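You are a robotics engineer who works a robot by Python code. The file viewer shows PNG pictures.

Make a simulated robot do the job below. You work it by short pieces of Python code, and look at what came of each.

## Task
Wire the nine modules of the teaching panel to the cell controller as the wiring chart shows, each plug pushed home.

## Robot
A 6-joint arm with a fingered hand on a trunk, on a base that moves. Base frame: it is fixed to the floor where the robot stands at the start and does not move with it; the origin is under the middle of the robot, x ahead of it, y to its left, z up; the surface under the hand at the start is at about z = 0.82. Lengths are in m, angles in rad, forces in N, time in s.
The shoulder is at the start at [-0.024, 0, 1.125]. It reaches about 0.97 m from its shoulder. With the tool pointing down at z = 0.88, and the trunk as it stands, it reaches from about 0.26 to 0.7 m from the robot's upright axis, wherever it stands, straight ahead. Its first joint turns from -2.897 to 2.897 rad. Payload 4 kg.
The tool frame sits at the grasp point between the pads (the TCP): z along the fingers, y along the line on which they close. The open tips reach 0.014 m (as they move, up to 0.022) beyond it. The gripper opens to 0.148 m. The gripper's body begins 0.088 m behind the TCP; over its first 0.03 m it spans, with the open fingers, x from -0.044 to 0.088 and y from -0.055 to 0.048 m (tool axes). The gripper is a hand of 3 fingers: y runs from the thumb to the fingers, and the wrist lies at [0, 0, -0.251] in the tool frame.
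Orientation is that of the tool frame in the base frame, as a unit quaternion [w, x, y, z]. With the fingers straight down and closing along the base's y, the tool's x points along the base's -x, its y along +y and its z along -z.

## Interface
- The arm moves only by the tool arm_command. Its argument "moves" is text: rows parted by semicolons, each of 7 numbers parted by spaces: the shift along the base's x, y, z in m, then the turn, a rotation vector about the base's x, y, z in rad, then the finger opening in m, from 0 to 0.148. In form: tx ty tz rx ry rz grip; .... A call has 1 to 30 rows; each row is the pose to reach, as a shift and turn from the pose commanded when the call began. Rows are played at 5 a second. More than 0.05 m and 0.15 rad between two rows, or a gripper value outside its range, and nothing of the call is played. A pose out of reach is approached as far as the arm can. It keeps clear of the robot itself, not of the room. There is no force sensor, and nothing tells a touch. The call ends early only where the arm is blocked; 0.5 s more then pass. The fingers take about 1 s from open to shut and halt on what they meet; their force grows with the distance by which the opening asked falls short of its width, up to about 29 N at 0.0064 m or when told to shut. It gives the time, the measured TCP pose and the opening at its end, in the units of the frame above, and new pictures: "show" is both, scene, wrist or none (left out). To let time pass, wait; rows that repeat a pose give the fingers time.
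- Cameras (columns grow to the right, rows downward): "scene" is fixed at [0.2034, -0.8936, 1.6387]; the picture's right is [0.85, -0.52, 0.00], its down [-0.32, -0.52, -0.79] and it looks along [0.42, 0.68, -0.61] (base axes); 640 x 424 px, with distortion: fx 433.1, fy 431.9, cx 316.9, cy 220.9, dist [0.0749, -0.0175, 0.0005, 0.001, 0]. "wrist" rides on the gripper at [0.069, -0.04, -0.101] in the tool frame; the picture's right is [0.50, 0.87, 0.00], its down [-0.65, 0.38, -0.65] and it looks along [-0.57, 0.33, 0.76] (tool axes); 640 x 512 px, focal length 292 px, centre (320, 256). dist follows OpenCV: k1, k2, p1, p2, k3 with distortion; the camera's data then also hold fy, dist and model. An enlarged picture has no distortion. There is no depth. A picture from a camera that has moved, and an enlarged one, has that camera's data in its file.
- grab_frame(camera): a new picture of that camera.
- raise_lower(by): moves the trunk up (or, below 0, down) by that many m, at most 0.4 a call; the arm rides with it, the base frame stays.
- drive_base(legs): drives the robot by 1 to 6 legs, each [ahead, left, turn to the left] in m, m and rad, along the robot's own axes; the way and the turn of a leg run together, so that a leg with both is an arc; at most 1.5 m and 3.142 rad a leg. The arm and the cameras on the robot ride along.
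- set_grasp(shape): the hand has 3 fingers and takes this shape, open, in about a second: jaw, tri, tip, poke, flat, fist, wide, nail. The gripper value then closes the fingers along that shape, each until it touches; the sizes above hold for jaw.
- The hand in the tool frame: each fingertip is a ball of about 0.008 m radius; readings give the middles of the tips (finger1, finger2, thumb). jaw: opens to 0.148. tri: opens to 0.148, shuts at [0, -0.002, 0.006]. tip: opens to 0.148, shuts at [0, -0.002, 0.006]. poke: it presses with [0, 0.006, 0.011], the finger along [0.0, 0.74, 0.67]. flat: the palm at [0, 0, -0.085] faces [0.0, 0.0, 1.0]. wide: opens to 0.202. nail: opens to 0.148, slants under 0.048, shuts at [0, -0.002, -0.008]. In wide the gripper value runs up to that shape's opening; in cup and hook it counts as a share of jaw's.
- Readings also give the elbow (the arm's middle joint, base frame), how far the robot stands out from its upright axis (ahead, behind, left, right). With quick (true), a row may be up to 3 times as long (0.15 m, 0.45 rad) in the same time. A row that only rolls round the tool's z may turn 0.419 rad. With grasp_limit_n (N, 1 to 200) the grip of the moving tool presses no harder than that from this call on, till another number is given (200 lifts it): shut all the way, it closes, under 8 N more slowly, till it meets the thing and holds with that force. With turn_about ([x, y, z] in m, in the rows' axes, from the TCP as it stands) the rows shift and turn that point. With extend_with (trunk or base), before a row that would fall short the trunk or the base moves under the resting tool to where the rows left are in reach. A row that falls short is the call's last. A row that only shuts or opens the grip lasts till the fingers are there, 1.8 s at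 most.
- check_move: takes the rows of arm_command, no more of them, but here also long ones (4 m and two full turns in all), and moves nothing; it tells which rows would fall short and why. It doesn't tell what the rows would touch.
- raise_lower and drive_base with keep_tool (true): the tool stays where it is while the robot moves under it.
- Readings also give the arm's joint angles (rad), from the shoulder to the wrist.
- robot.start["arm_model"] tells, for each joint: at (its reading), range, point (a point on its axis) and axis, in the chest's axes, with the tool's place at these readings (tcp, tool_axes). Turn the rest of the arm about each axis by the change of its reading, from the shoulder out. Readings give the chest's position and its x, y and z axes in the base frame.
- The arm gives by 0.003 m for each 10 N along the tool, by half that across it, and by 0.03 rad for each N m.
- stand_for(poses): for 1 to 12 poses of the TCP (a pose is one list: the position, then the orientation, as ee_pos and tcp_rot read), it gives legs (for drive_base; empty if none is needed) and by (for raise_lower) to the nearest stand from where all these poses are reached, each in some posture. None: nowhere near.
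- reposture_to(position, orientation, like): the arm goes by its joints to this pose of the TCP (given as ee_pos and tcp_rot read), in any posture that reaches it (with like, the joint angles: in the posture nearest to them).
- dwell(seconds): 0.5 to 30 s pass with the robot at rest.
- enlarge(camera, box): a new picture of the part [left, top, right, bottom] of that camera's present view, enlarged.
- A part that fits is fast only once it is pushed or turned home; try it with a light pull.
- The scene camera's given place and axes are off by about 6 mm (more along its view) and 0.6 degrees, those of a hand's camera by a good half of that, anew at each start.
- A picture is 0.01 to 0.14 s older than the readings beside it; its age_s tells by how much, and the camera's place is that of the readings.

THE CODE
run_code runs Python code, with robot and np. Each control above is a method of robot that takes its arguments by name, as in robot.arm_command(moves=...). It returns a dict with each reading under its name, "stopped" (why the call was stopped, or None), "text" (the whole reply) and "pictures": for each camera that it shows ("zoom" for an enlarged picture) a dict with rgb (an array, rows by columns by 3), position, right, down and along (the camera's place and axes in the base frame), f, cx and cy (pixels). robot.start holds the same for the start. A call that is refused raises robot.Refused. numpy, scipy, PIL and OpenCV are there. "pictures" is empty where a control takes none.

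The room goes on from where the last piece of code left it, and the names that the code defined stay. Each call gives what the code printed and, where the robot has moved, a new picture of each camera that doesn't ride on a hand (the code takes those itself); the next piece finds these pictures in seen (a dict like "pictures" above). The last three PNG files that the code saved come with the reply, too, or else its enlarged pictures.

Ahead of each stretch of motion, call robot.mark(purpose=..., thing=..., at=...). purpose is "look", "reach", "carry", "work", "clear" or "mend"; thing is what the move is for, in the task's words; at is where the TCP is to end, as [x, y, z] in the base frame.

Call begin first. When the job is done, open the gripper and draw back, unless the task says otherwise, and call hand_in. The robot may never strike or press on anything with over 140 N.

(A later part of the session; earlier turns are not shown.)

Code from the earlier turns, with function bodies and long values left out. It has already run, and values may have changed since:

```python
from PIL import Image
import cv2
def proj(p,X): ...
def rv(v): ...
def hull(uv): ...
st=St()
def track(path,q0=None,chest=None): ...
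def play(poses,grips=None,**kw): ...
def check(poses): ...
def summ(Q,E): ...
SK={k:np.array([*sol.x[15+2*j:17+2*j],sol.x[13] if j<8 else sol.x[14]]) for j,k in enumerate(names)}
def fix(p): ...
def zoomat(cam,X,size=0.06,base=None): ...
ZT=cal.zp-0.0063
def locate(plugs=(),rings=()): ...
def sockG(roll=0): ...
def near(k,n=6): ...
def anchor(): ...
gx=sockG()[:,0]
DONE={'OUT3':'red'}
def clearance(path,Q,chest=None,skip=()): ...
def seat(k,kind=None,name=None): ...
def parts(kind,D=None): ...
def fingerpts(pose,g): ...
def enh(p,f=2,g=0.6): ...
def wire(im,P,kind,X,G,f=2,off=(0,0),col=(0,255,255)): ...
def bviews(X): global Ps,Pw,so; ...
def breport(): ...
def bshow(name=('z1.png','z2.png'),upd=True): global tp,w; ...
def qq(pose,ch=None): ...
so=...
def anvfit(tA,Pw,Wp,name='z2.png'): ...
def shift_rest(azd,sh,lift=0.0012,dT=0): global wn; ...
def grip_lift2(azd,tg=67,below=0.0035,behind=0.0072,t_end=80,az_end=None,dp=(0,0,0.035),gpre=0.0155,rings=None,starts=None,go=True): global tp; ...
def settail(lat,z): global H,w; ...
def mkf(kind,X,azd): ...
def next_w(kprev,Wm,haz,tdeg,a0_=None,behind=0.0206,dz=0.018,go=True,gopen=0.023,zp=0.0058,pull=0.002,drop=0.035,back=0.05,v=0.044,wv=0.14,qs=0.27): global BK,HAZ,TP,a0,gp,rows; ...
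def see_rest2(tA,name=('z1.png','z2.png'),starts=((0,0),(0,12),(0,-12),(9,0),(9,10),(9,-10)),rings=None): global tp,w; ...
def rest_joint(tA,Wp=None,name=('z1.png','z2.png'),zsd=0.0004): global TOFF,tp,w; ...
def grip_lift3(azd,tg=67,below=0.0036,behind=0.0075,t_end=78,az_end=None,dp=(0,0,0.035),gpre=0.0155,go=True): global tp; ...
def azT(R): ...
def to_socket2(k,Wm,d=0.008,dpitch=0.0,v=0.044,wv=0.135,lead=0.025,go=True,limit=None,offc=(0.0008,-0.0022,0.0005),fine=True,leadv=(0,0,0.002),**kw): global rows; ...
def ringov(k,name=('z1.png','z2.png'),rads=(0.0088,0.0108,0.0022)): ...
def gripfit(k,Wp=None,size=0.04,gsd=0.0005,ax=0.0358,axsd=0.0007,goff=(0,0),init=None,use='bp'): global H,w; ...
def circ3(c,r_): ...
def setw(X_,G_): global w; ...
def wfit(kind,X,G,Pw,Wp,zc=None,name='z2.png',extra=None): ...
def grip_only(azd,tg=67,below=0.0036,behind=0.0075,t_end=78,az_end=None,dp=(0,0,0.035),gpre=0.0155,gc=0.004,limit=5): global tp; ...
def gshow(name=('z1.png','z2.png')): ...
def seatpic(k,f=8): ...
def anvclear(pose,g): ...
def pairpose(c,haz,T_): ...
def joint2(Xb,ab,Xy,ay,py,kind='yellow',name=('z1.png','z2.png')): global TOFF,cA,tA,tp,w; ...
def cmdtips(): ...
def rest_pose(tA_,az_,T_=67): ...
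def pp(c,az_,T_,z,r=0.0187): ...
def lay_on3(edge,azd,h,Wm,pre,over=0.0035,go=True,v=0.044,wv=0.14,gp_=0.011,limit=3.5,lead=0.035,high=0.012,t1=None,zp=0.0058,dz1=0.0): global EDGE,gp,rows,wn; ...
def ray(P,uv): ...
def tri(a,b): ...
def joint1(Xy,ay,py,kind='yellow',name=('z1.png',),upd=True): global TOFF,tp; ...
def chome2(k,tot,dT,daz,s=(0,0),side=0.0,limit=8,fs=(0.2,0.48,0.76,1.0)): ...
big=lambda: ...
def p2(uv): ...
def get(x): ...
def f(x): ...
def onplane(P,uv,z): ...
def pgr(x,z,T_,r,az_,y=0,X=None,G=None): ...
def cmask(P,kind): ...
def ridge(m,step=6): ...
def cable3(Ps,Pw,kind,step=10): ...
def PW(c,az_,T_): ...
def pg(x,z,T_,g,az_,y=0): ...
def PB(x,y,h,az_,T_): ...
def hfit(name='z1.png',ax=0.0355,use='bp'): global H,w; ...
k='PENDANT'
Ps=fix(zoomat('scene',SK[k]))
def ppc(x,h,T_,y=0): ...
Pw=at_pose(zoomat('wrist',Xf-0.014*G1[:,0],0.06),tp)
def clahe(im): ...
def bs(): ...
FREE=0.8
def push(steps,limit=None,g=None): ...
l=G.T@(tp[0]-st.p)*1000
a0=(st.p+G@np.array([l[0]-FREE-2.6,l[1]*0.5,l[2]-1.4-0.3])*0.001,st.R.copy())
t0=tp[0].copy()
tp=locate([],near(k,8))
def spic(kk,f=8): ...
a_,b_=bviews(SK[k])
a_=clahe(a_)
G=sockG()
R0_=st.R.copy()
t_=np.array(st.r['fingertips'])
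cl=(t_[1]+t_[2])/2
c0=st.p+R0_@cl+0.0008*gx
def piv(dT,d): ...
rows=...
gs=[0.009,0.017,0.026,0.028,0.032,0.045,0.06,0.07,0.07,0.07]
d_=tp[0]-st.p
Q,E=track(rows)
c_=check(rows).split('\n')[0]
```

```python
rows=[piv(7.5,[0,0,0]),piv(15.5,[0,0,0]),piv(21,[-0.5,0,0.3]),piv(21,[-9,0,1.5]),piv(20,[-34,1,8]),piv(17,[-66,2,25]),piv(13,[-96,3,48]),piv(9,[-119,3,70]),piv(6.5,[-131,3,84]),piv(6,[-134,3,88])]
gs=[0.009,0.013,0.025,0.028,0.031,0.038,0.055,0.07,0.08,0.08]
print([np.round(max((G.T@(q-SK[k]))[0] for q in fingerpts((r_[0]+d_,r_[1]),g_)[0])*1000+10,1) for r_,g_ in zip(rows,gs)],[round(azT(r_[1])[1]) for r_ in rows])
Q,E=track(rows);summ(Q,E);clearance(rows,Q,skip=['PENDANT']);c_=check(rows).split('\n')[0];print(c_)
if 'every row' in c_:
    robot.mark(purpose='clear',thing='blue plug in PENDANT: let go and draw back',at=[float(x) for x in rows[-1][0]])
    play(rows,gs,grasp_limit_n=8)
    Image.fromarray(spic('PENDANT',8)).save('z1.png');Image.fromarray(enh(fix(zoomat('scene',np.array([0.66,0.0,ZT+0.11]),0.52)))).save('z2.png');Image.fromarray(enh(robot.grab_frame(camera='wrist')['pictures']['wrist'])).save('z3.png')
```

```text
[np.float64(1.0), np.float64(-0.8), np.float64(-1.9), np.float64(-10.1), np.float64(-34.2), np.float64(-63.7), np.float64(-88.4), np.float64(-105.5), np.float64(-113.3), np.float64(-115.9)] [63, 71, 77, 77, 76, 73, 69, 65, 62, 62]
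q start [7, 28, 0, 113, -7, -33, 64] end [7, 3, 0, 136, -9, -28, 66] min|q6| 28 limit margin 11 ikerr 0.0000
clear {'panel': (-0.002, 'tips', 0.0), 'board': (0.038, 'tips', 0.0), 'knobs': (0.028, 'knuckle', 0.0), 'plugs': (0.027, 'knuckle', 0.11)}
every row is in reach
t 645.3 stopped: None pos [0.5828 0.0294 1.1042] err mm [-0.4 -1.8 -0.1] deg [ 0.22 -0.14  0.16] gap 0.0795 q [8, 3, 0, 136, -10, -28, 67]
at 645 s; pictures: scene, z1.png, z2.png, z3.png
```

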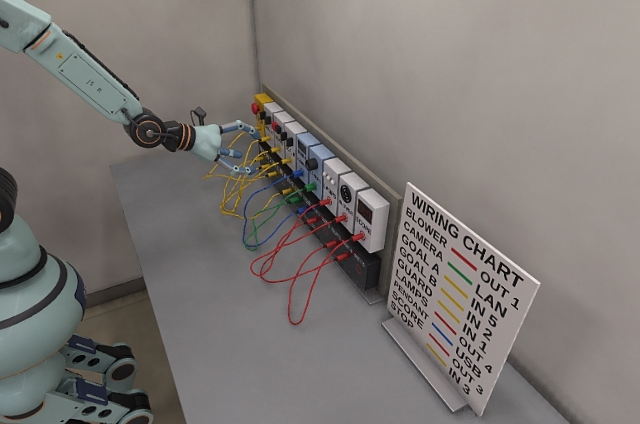

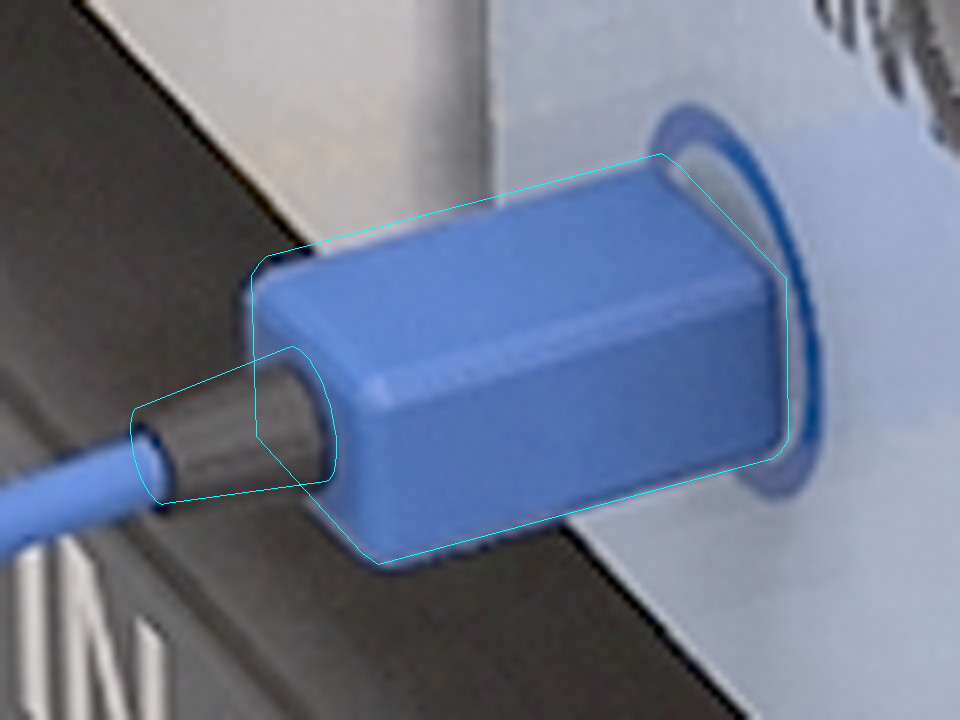

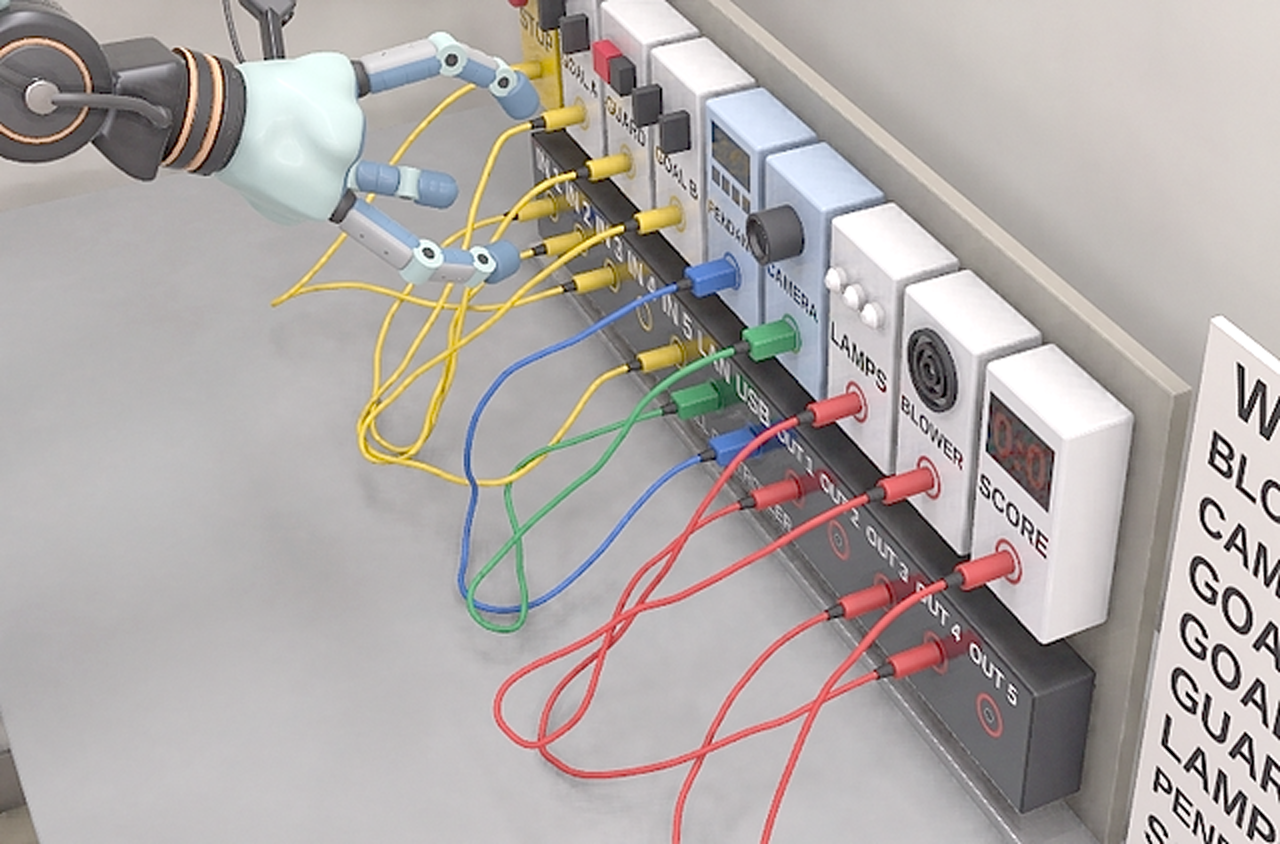

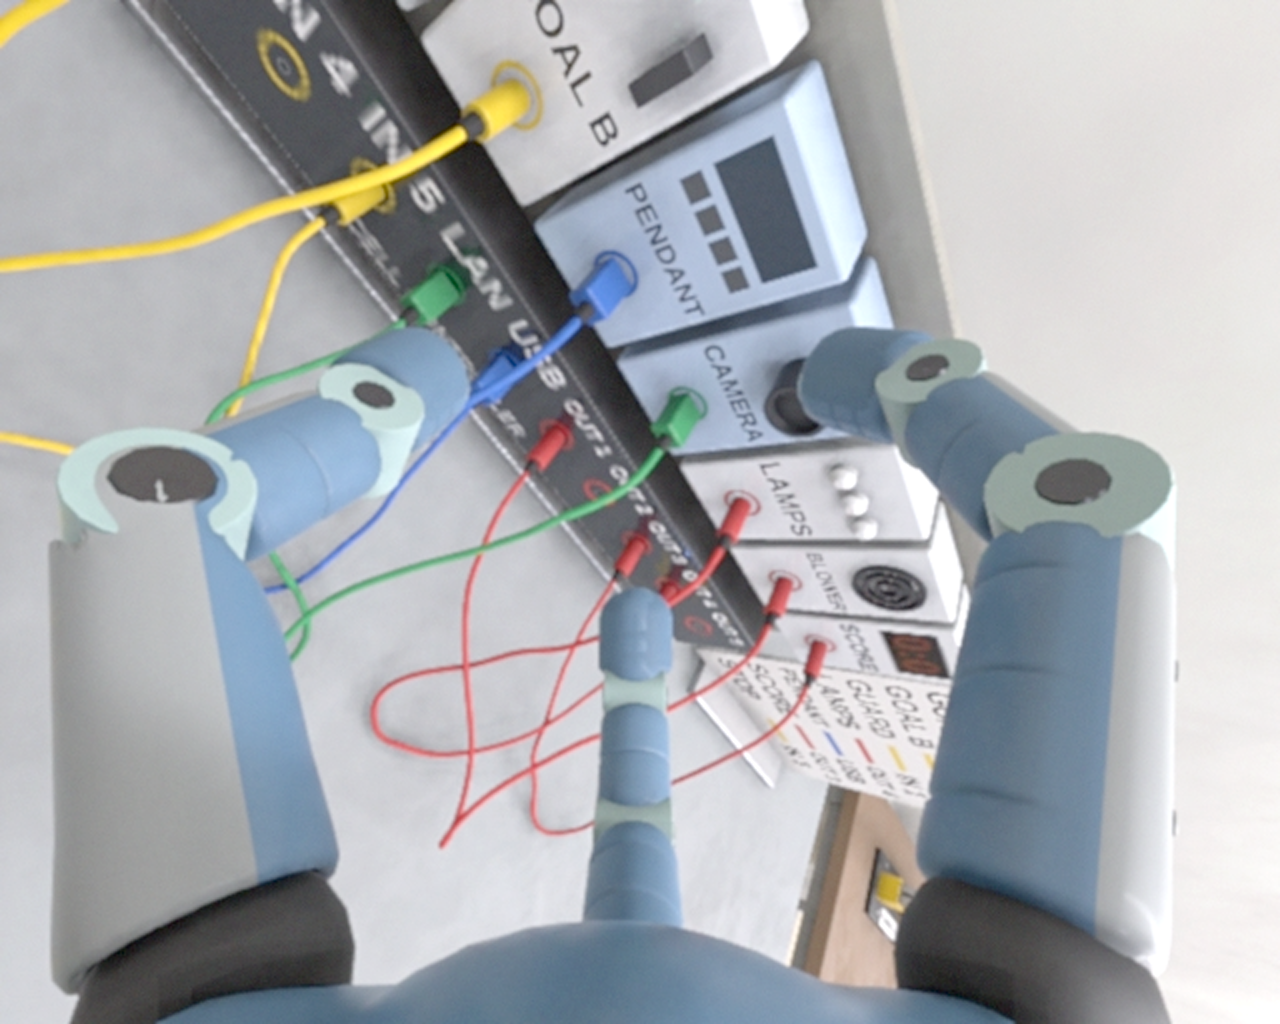

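```python
def spic2(kk,f=5):
    P=fix(zoomat('scene',SK[kk]));o=proj(P,SK[kk]-0.016*gx).astype(int)-[50,36];b=cv2.resize(enh(P,1)[o[1]:o[1]+72,o[0]:o[0]+100],None,fx=f,fy=f,interpolation=cv2.INTER_CUBIC)
    for q_ in parts(DONE[kk])[:3:2]: cv2.polylines(b,[((hull(proj(P,SK[kk]+q_@sockG().T))-o)*f).astype(np.int32)],True,(0,255,255),1)
    cv2.putText(b,kk,(6,24),0,0.8,(255,255,255),2);return b
order=['SCORE','BLOWER','LAMPS','OUT1','OUT3','OUT4','CAMERA','LAN','PENDANT','USB','GOALB','IN5','GUARD','GOALA','STOP','IN3','IN2','IN1']
print(len(DONE),set(order)==set(DONE))
ims=[spic2(kk) for kk in order]
for i in range(3): Image.fromarray(np.vstack([np.hstack(ims[6*i:6*i+3]),np.hstack(ims[6*i+3:6*i+6])])).save('z%d.png'%(i+1))
for kk in order:
    try: seat(kk)
    except Exception as e_: print(kk,'fit failed')
```

```text
18 True
SCORE front gap mm -0.01 [109, 0, 5, 0]
BLOWER front gap mm -0.04 [103, 0, 4, 0]
LAMPS front gap mm -0.05 [100, 0, 5, 0]
OUT1 front gap mm -0.11 [88, 0, 20, 0]
OUT3 front gap mm -0.04 [96, 0, 22, 0]
OUT4 front gap mm -0.27 [98, 0, 22, 0]
CAMERA front gap mm 0.71 [88, 0, 6, 0]
LAN front gap mm 0.35 [84, 0, 19, 0]
PENDANT front gap mm 0.40 [96, 0, 6, 0]
USB front gap mm -0.28 [78, 0, 19, 0]
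GOALB front gap mm 0.06 [91, 0, 6, 0]
IN5 front gap mm 0.08 [80, 0, 20, 0]
GUARD front gap mm 0.12 [86, 0, 5, 0]
GOALA front gap mm 0.10 [75, 0, 18, 0]
STOP front gap mm -5.34 [50, 0, 0, 0]
IN3 front gap mm 0.14 [73, 0, 19, 0]
IN2 front gap mm -0.36 [58, 0, 18, 0]
IN1 front gap mm -0.07 [62, 0, 7, 0]
at 645 s; pictures: z1.png, z2.png, z3.png
```

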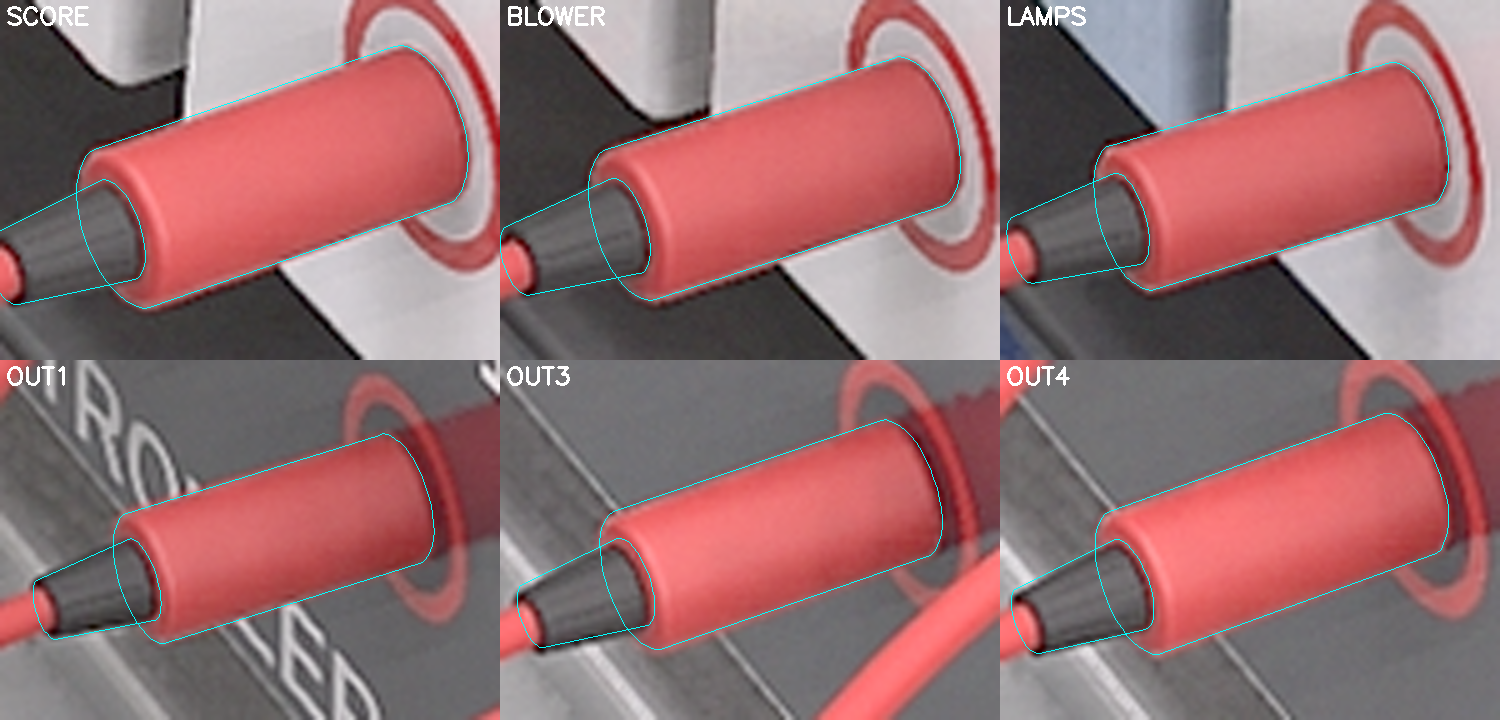

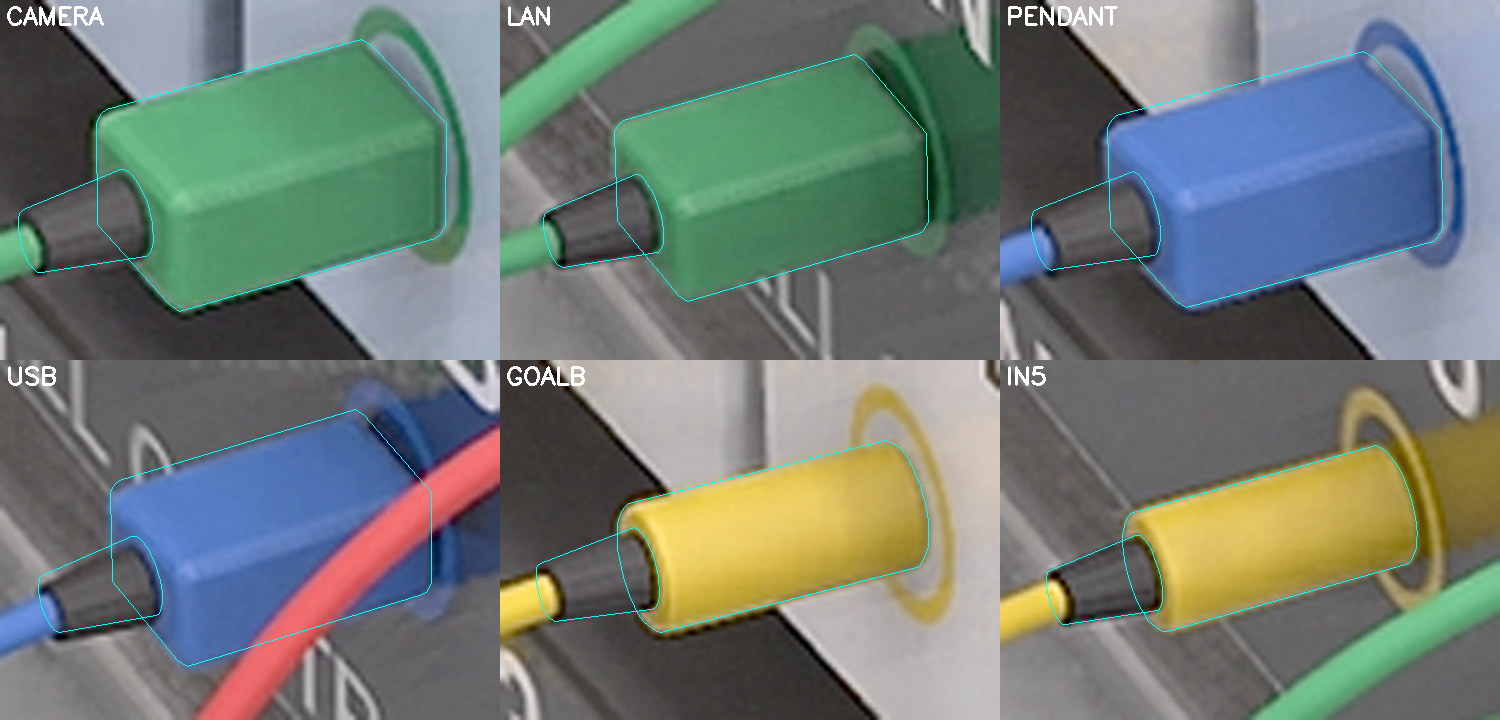

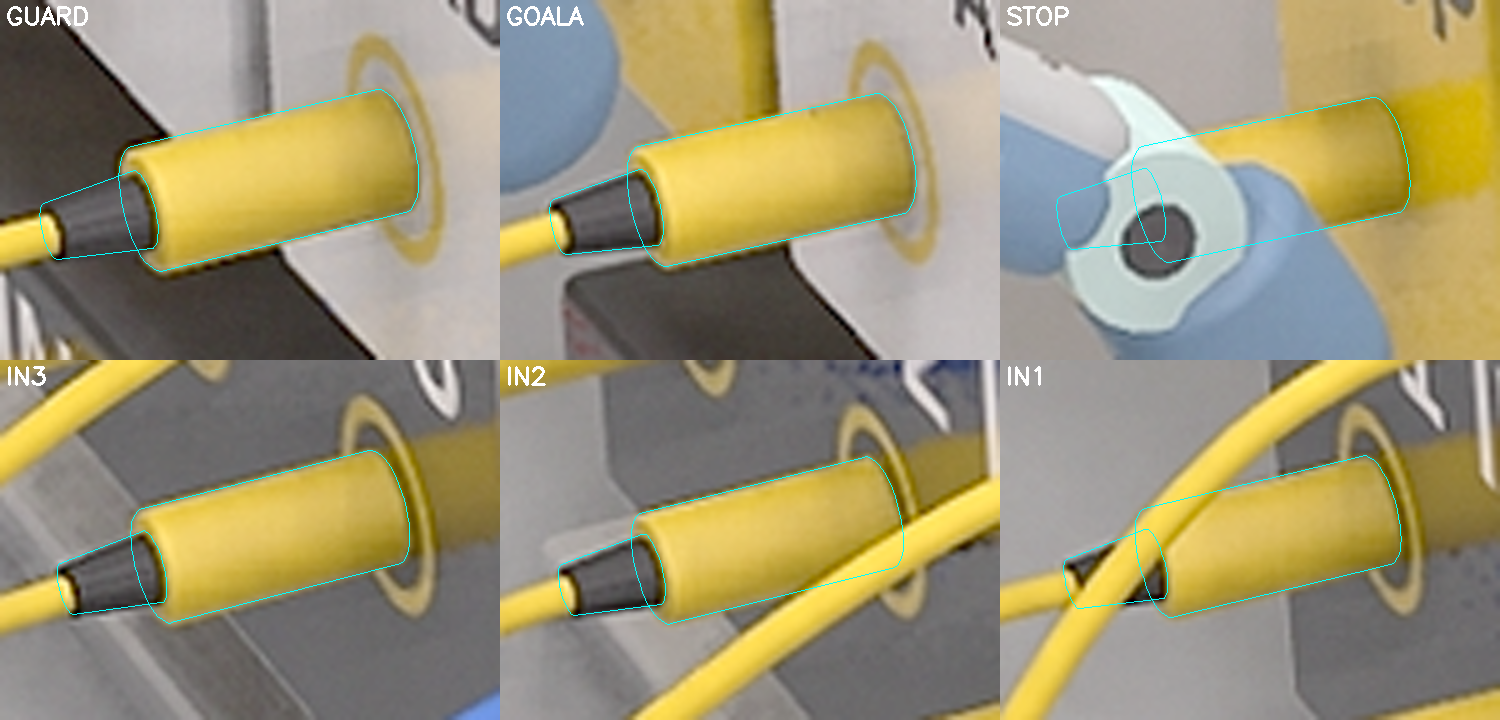

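```python
p1=robot.enlarge(camera='scene',box=[195,125,305,230])['pictures']['zoom'];Image.fromarray(enh(p1)).save('z1.png')
p2=robot.enlarge(camera='scene',box=[205,178,262,226])['pictures']['zoom'];Image.fromarray(enh(p2)).save('z2.png')
p3=robot.enlarge(camera='scene',box=[370,170,560,424])['pictures']['zoom'];Image.fromarray(enh(p3)).save('z3.png')
```

```text
at 645 s; pictures: z1.png, z2.png, z3.png
```

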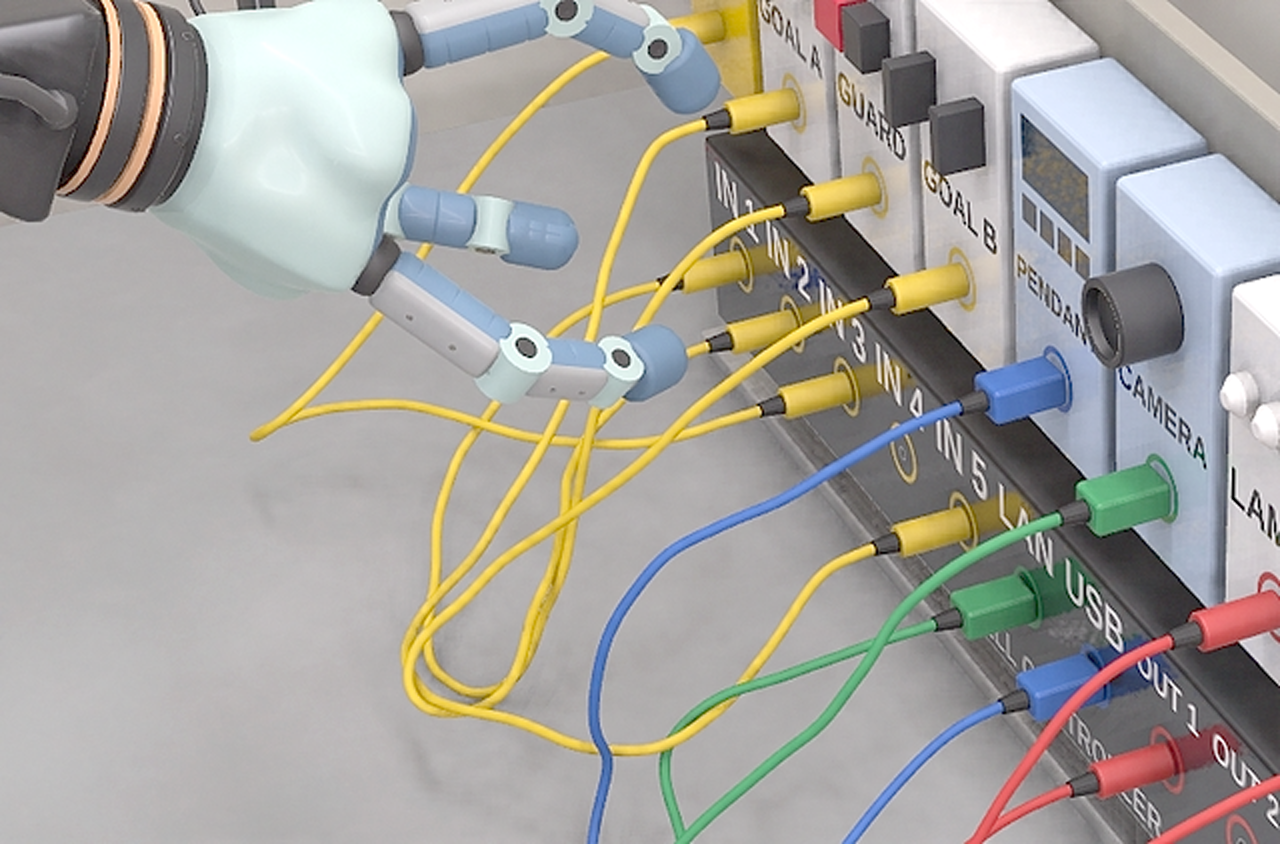

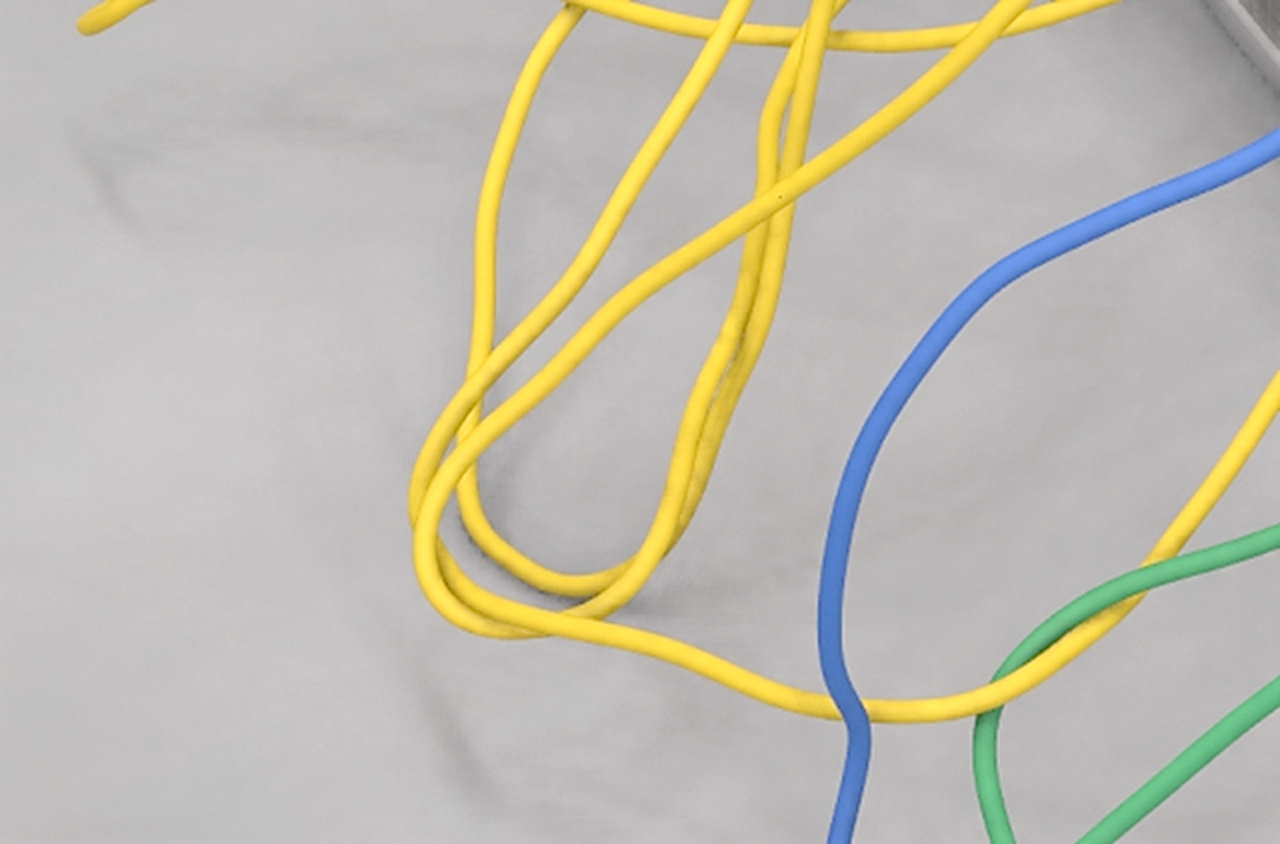

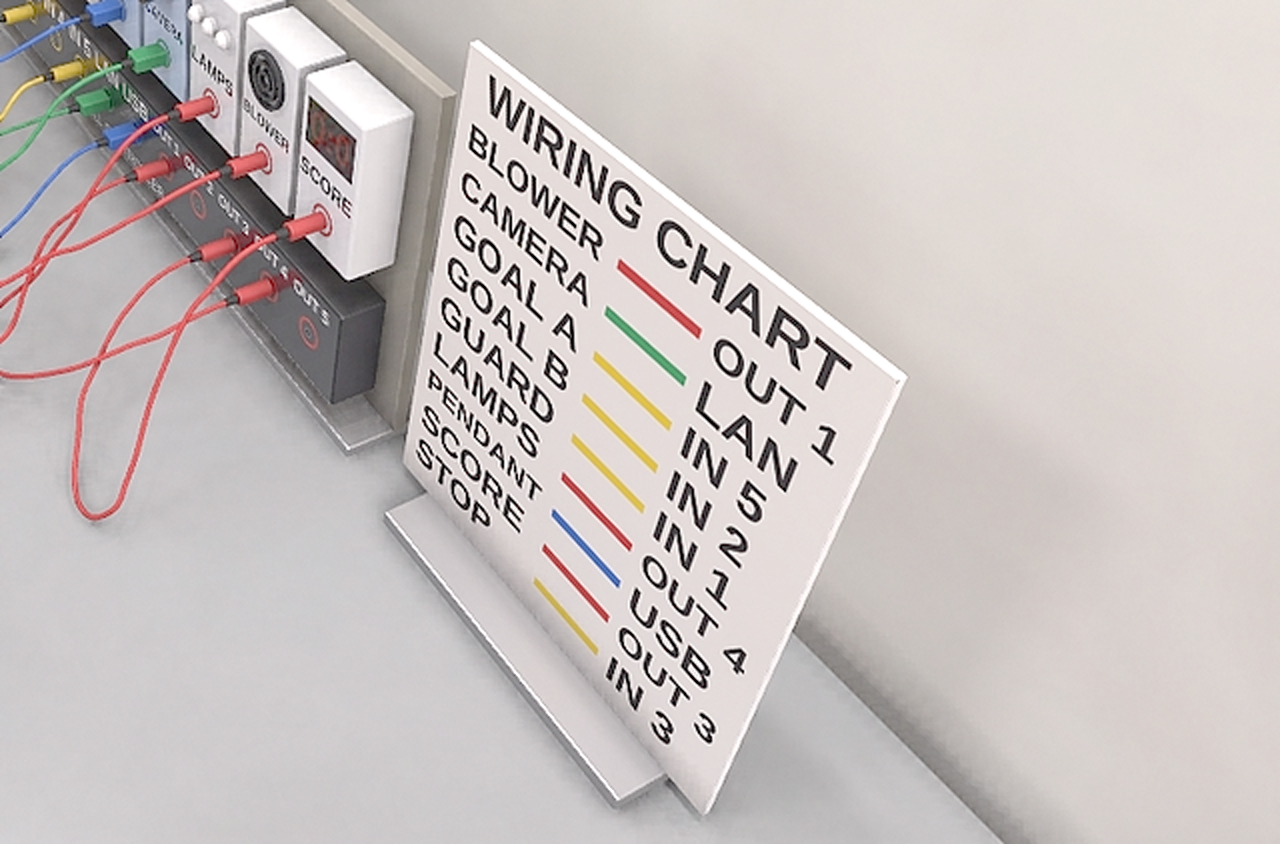

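Request:
hand_in()

```text
Handed in.
```

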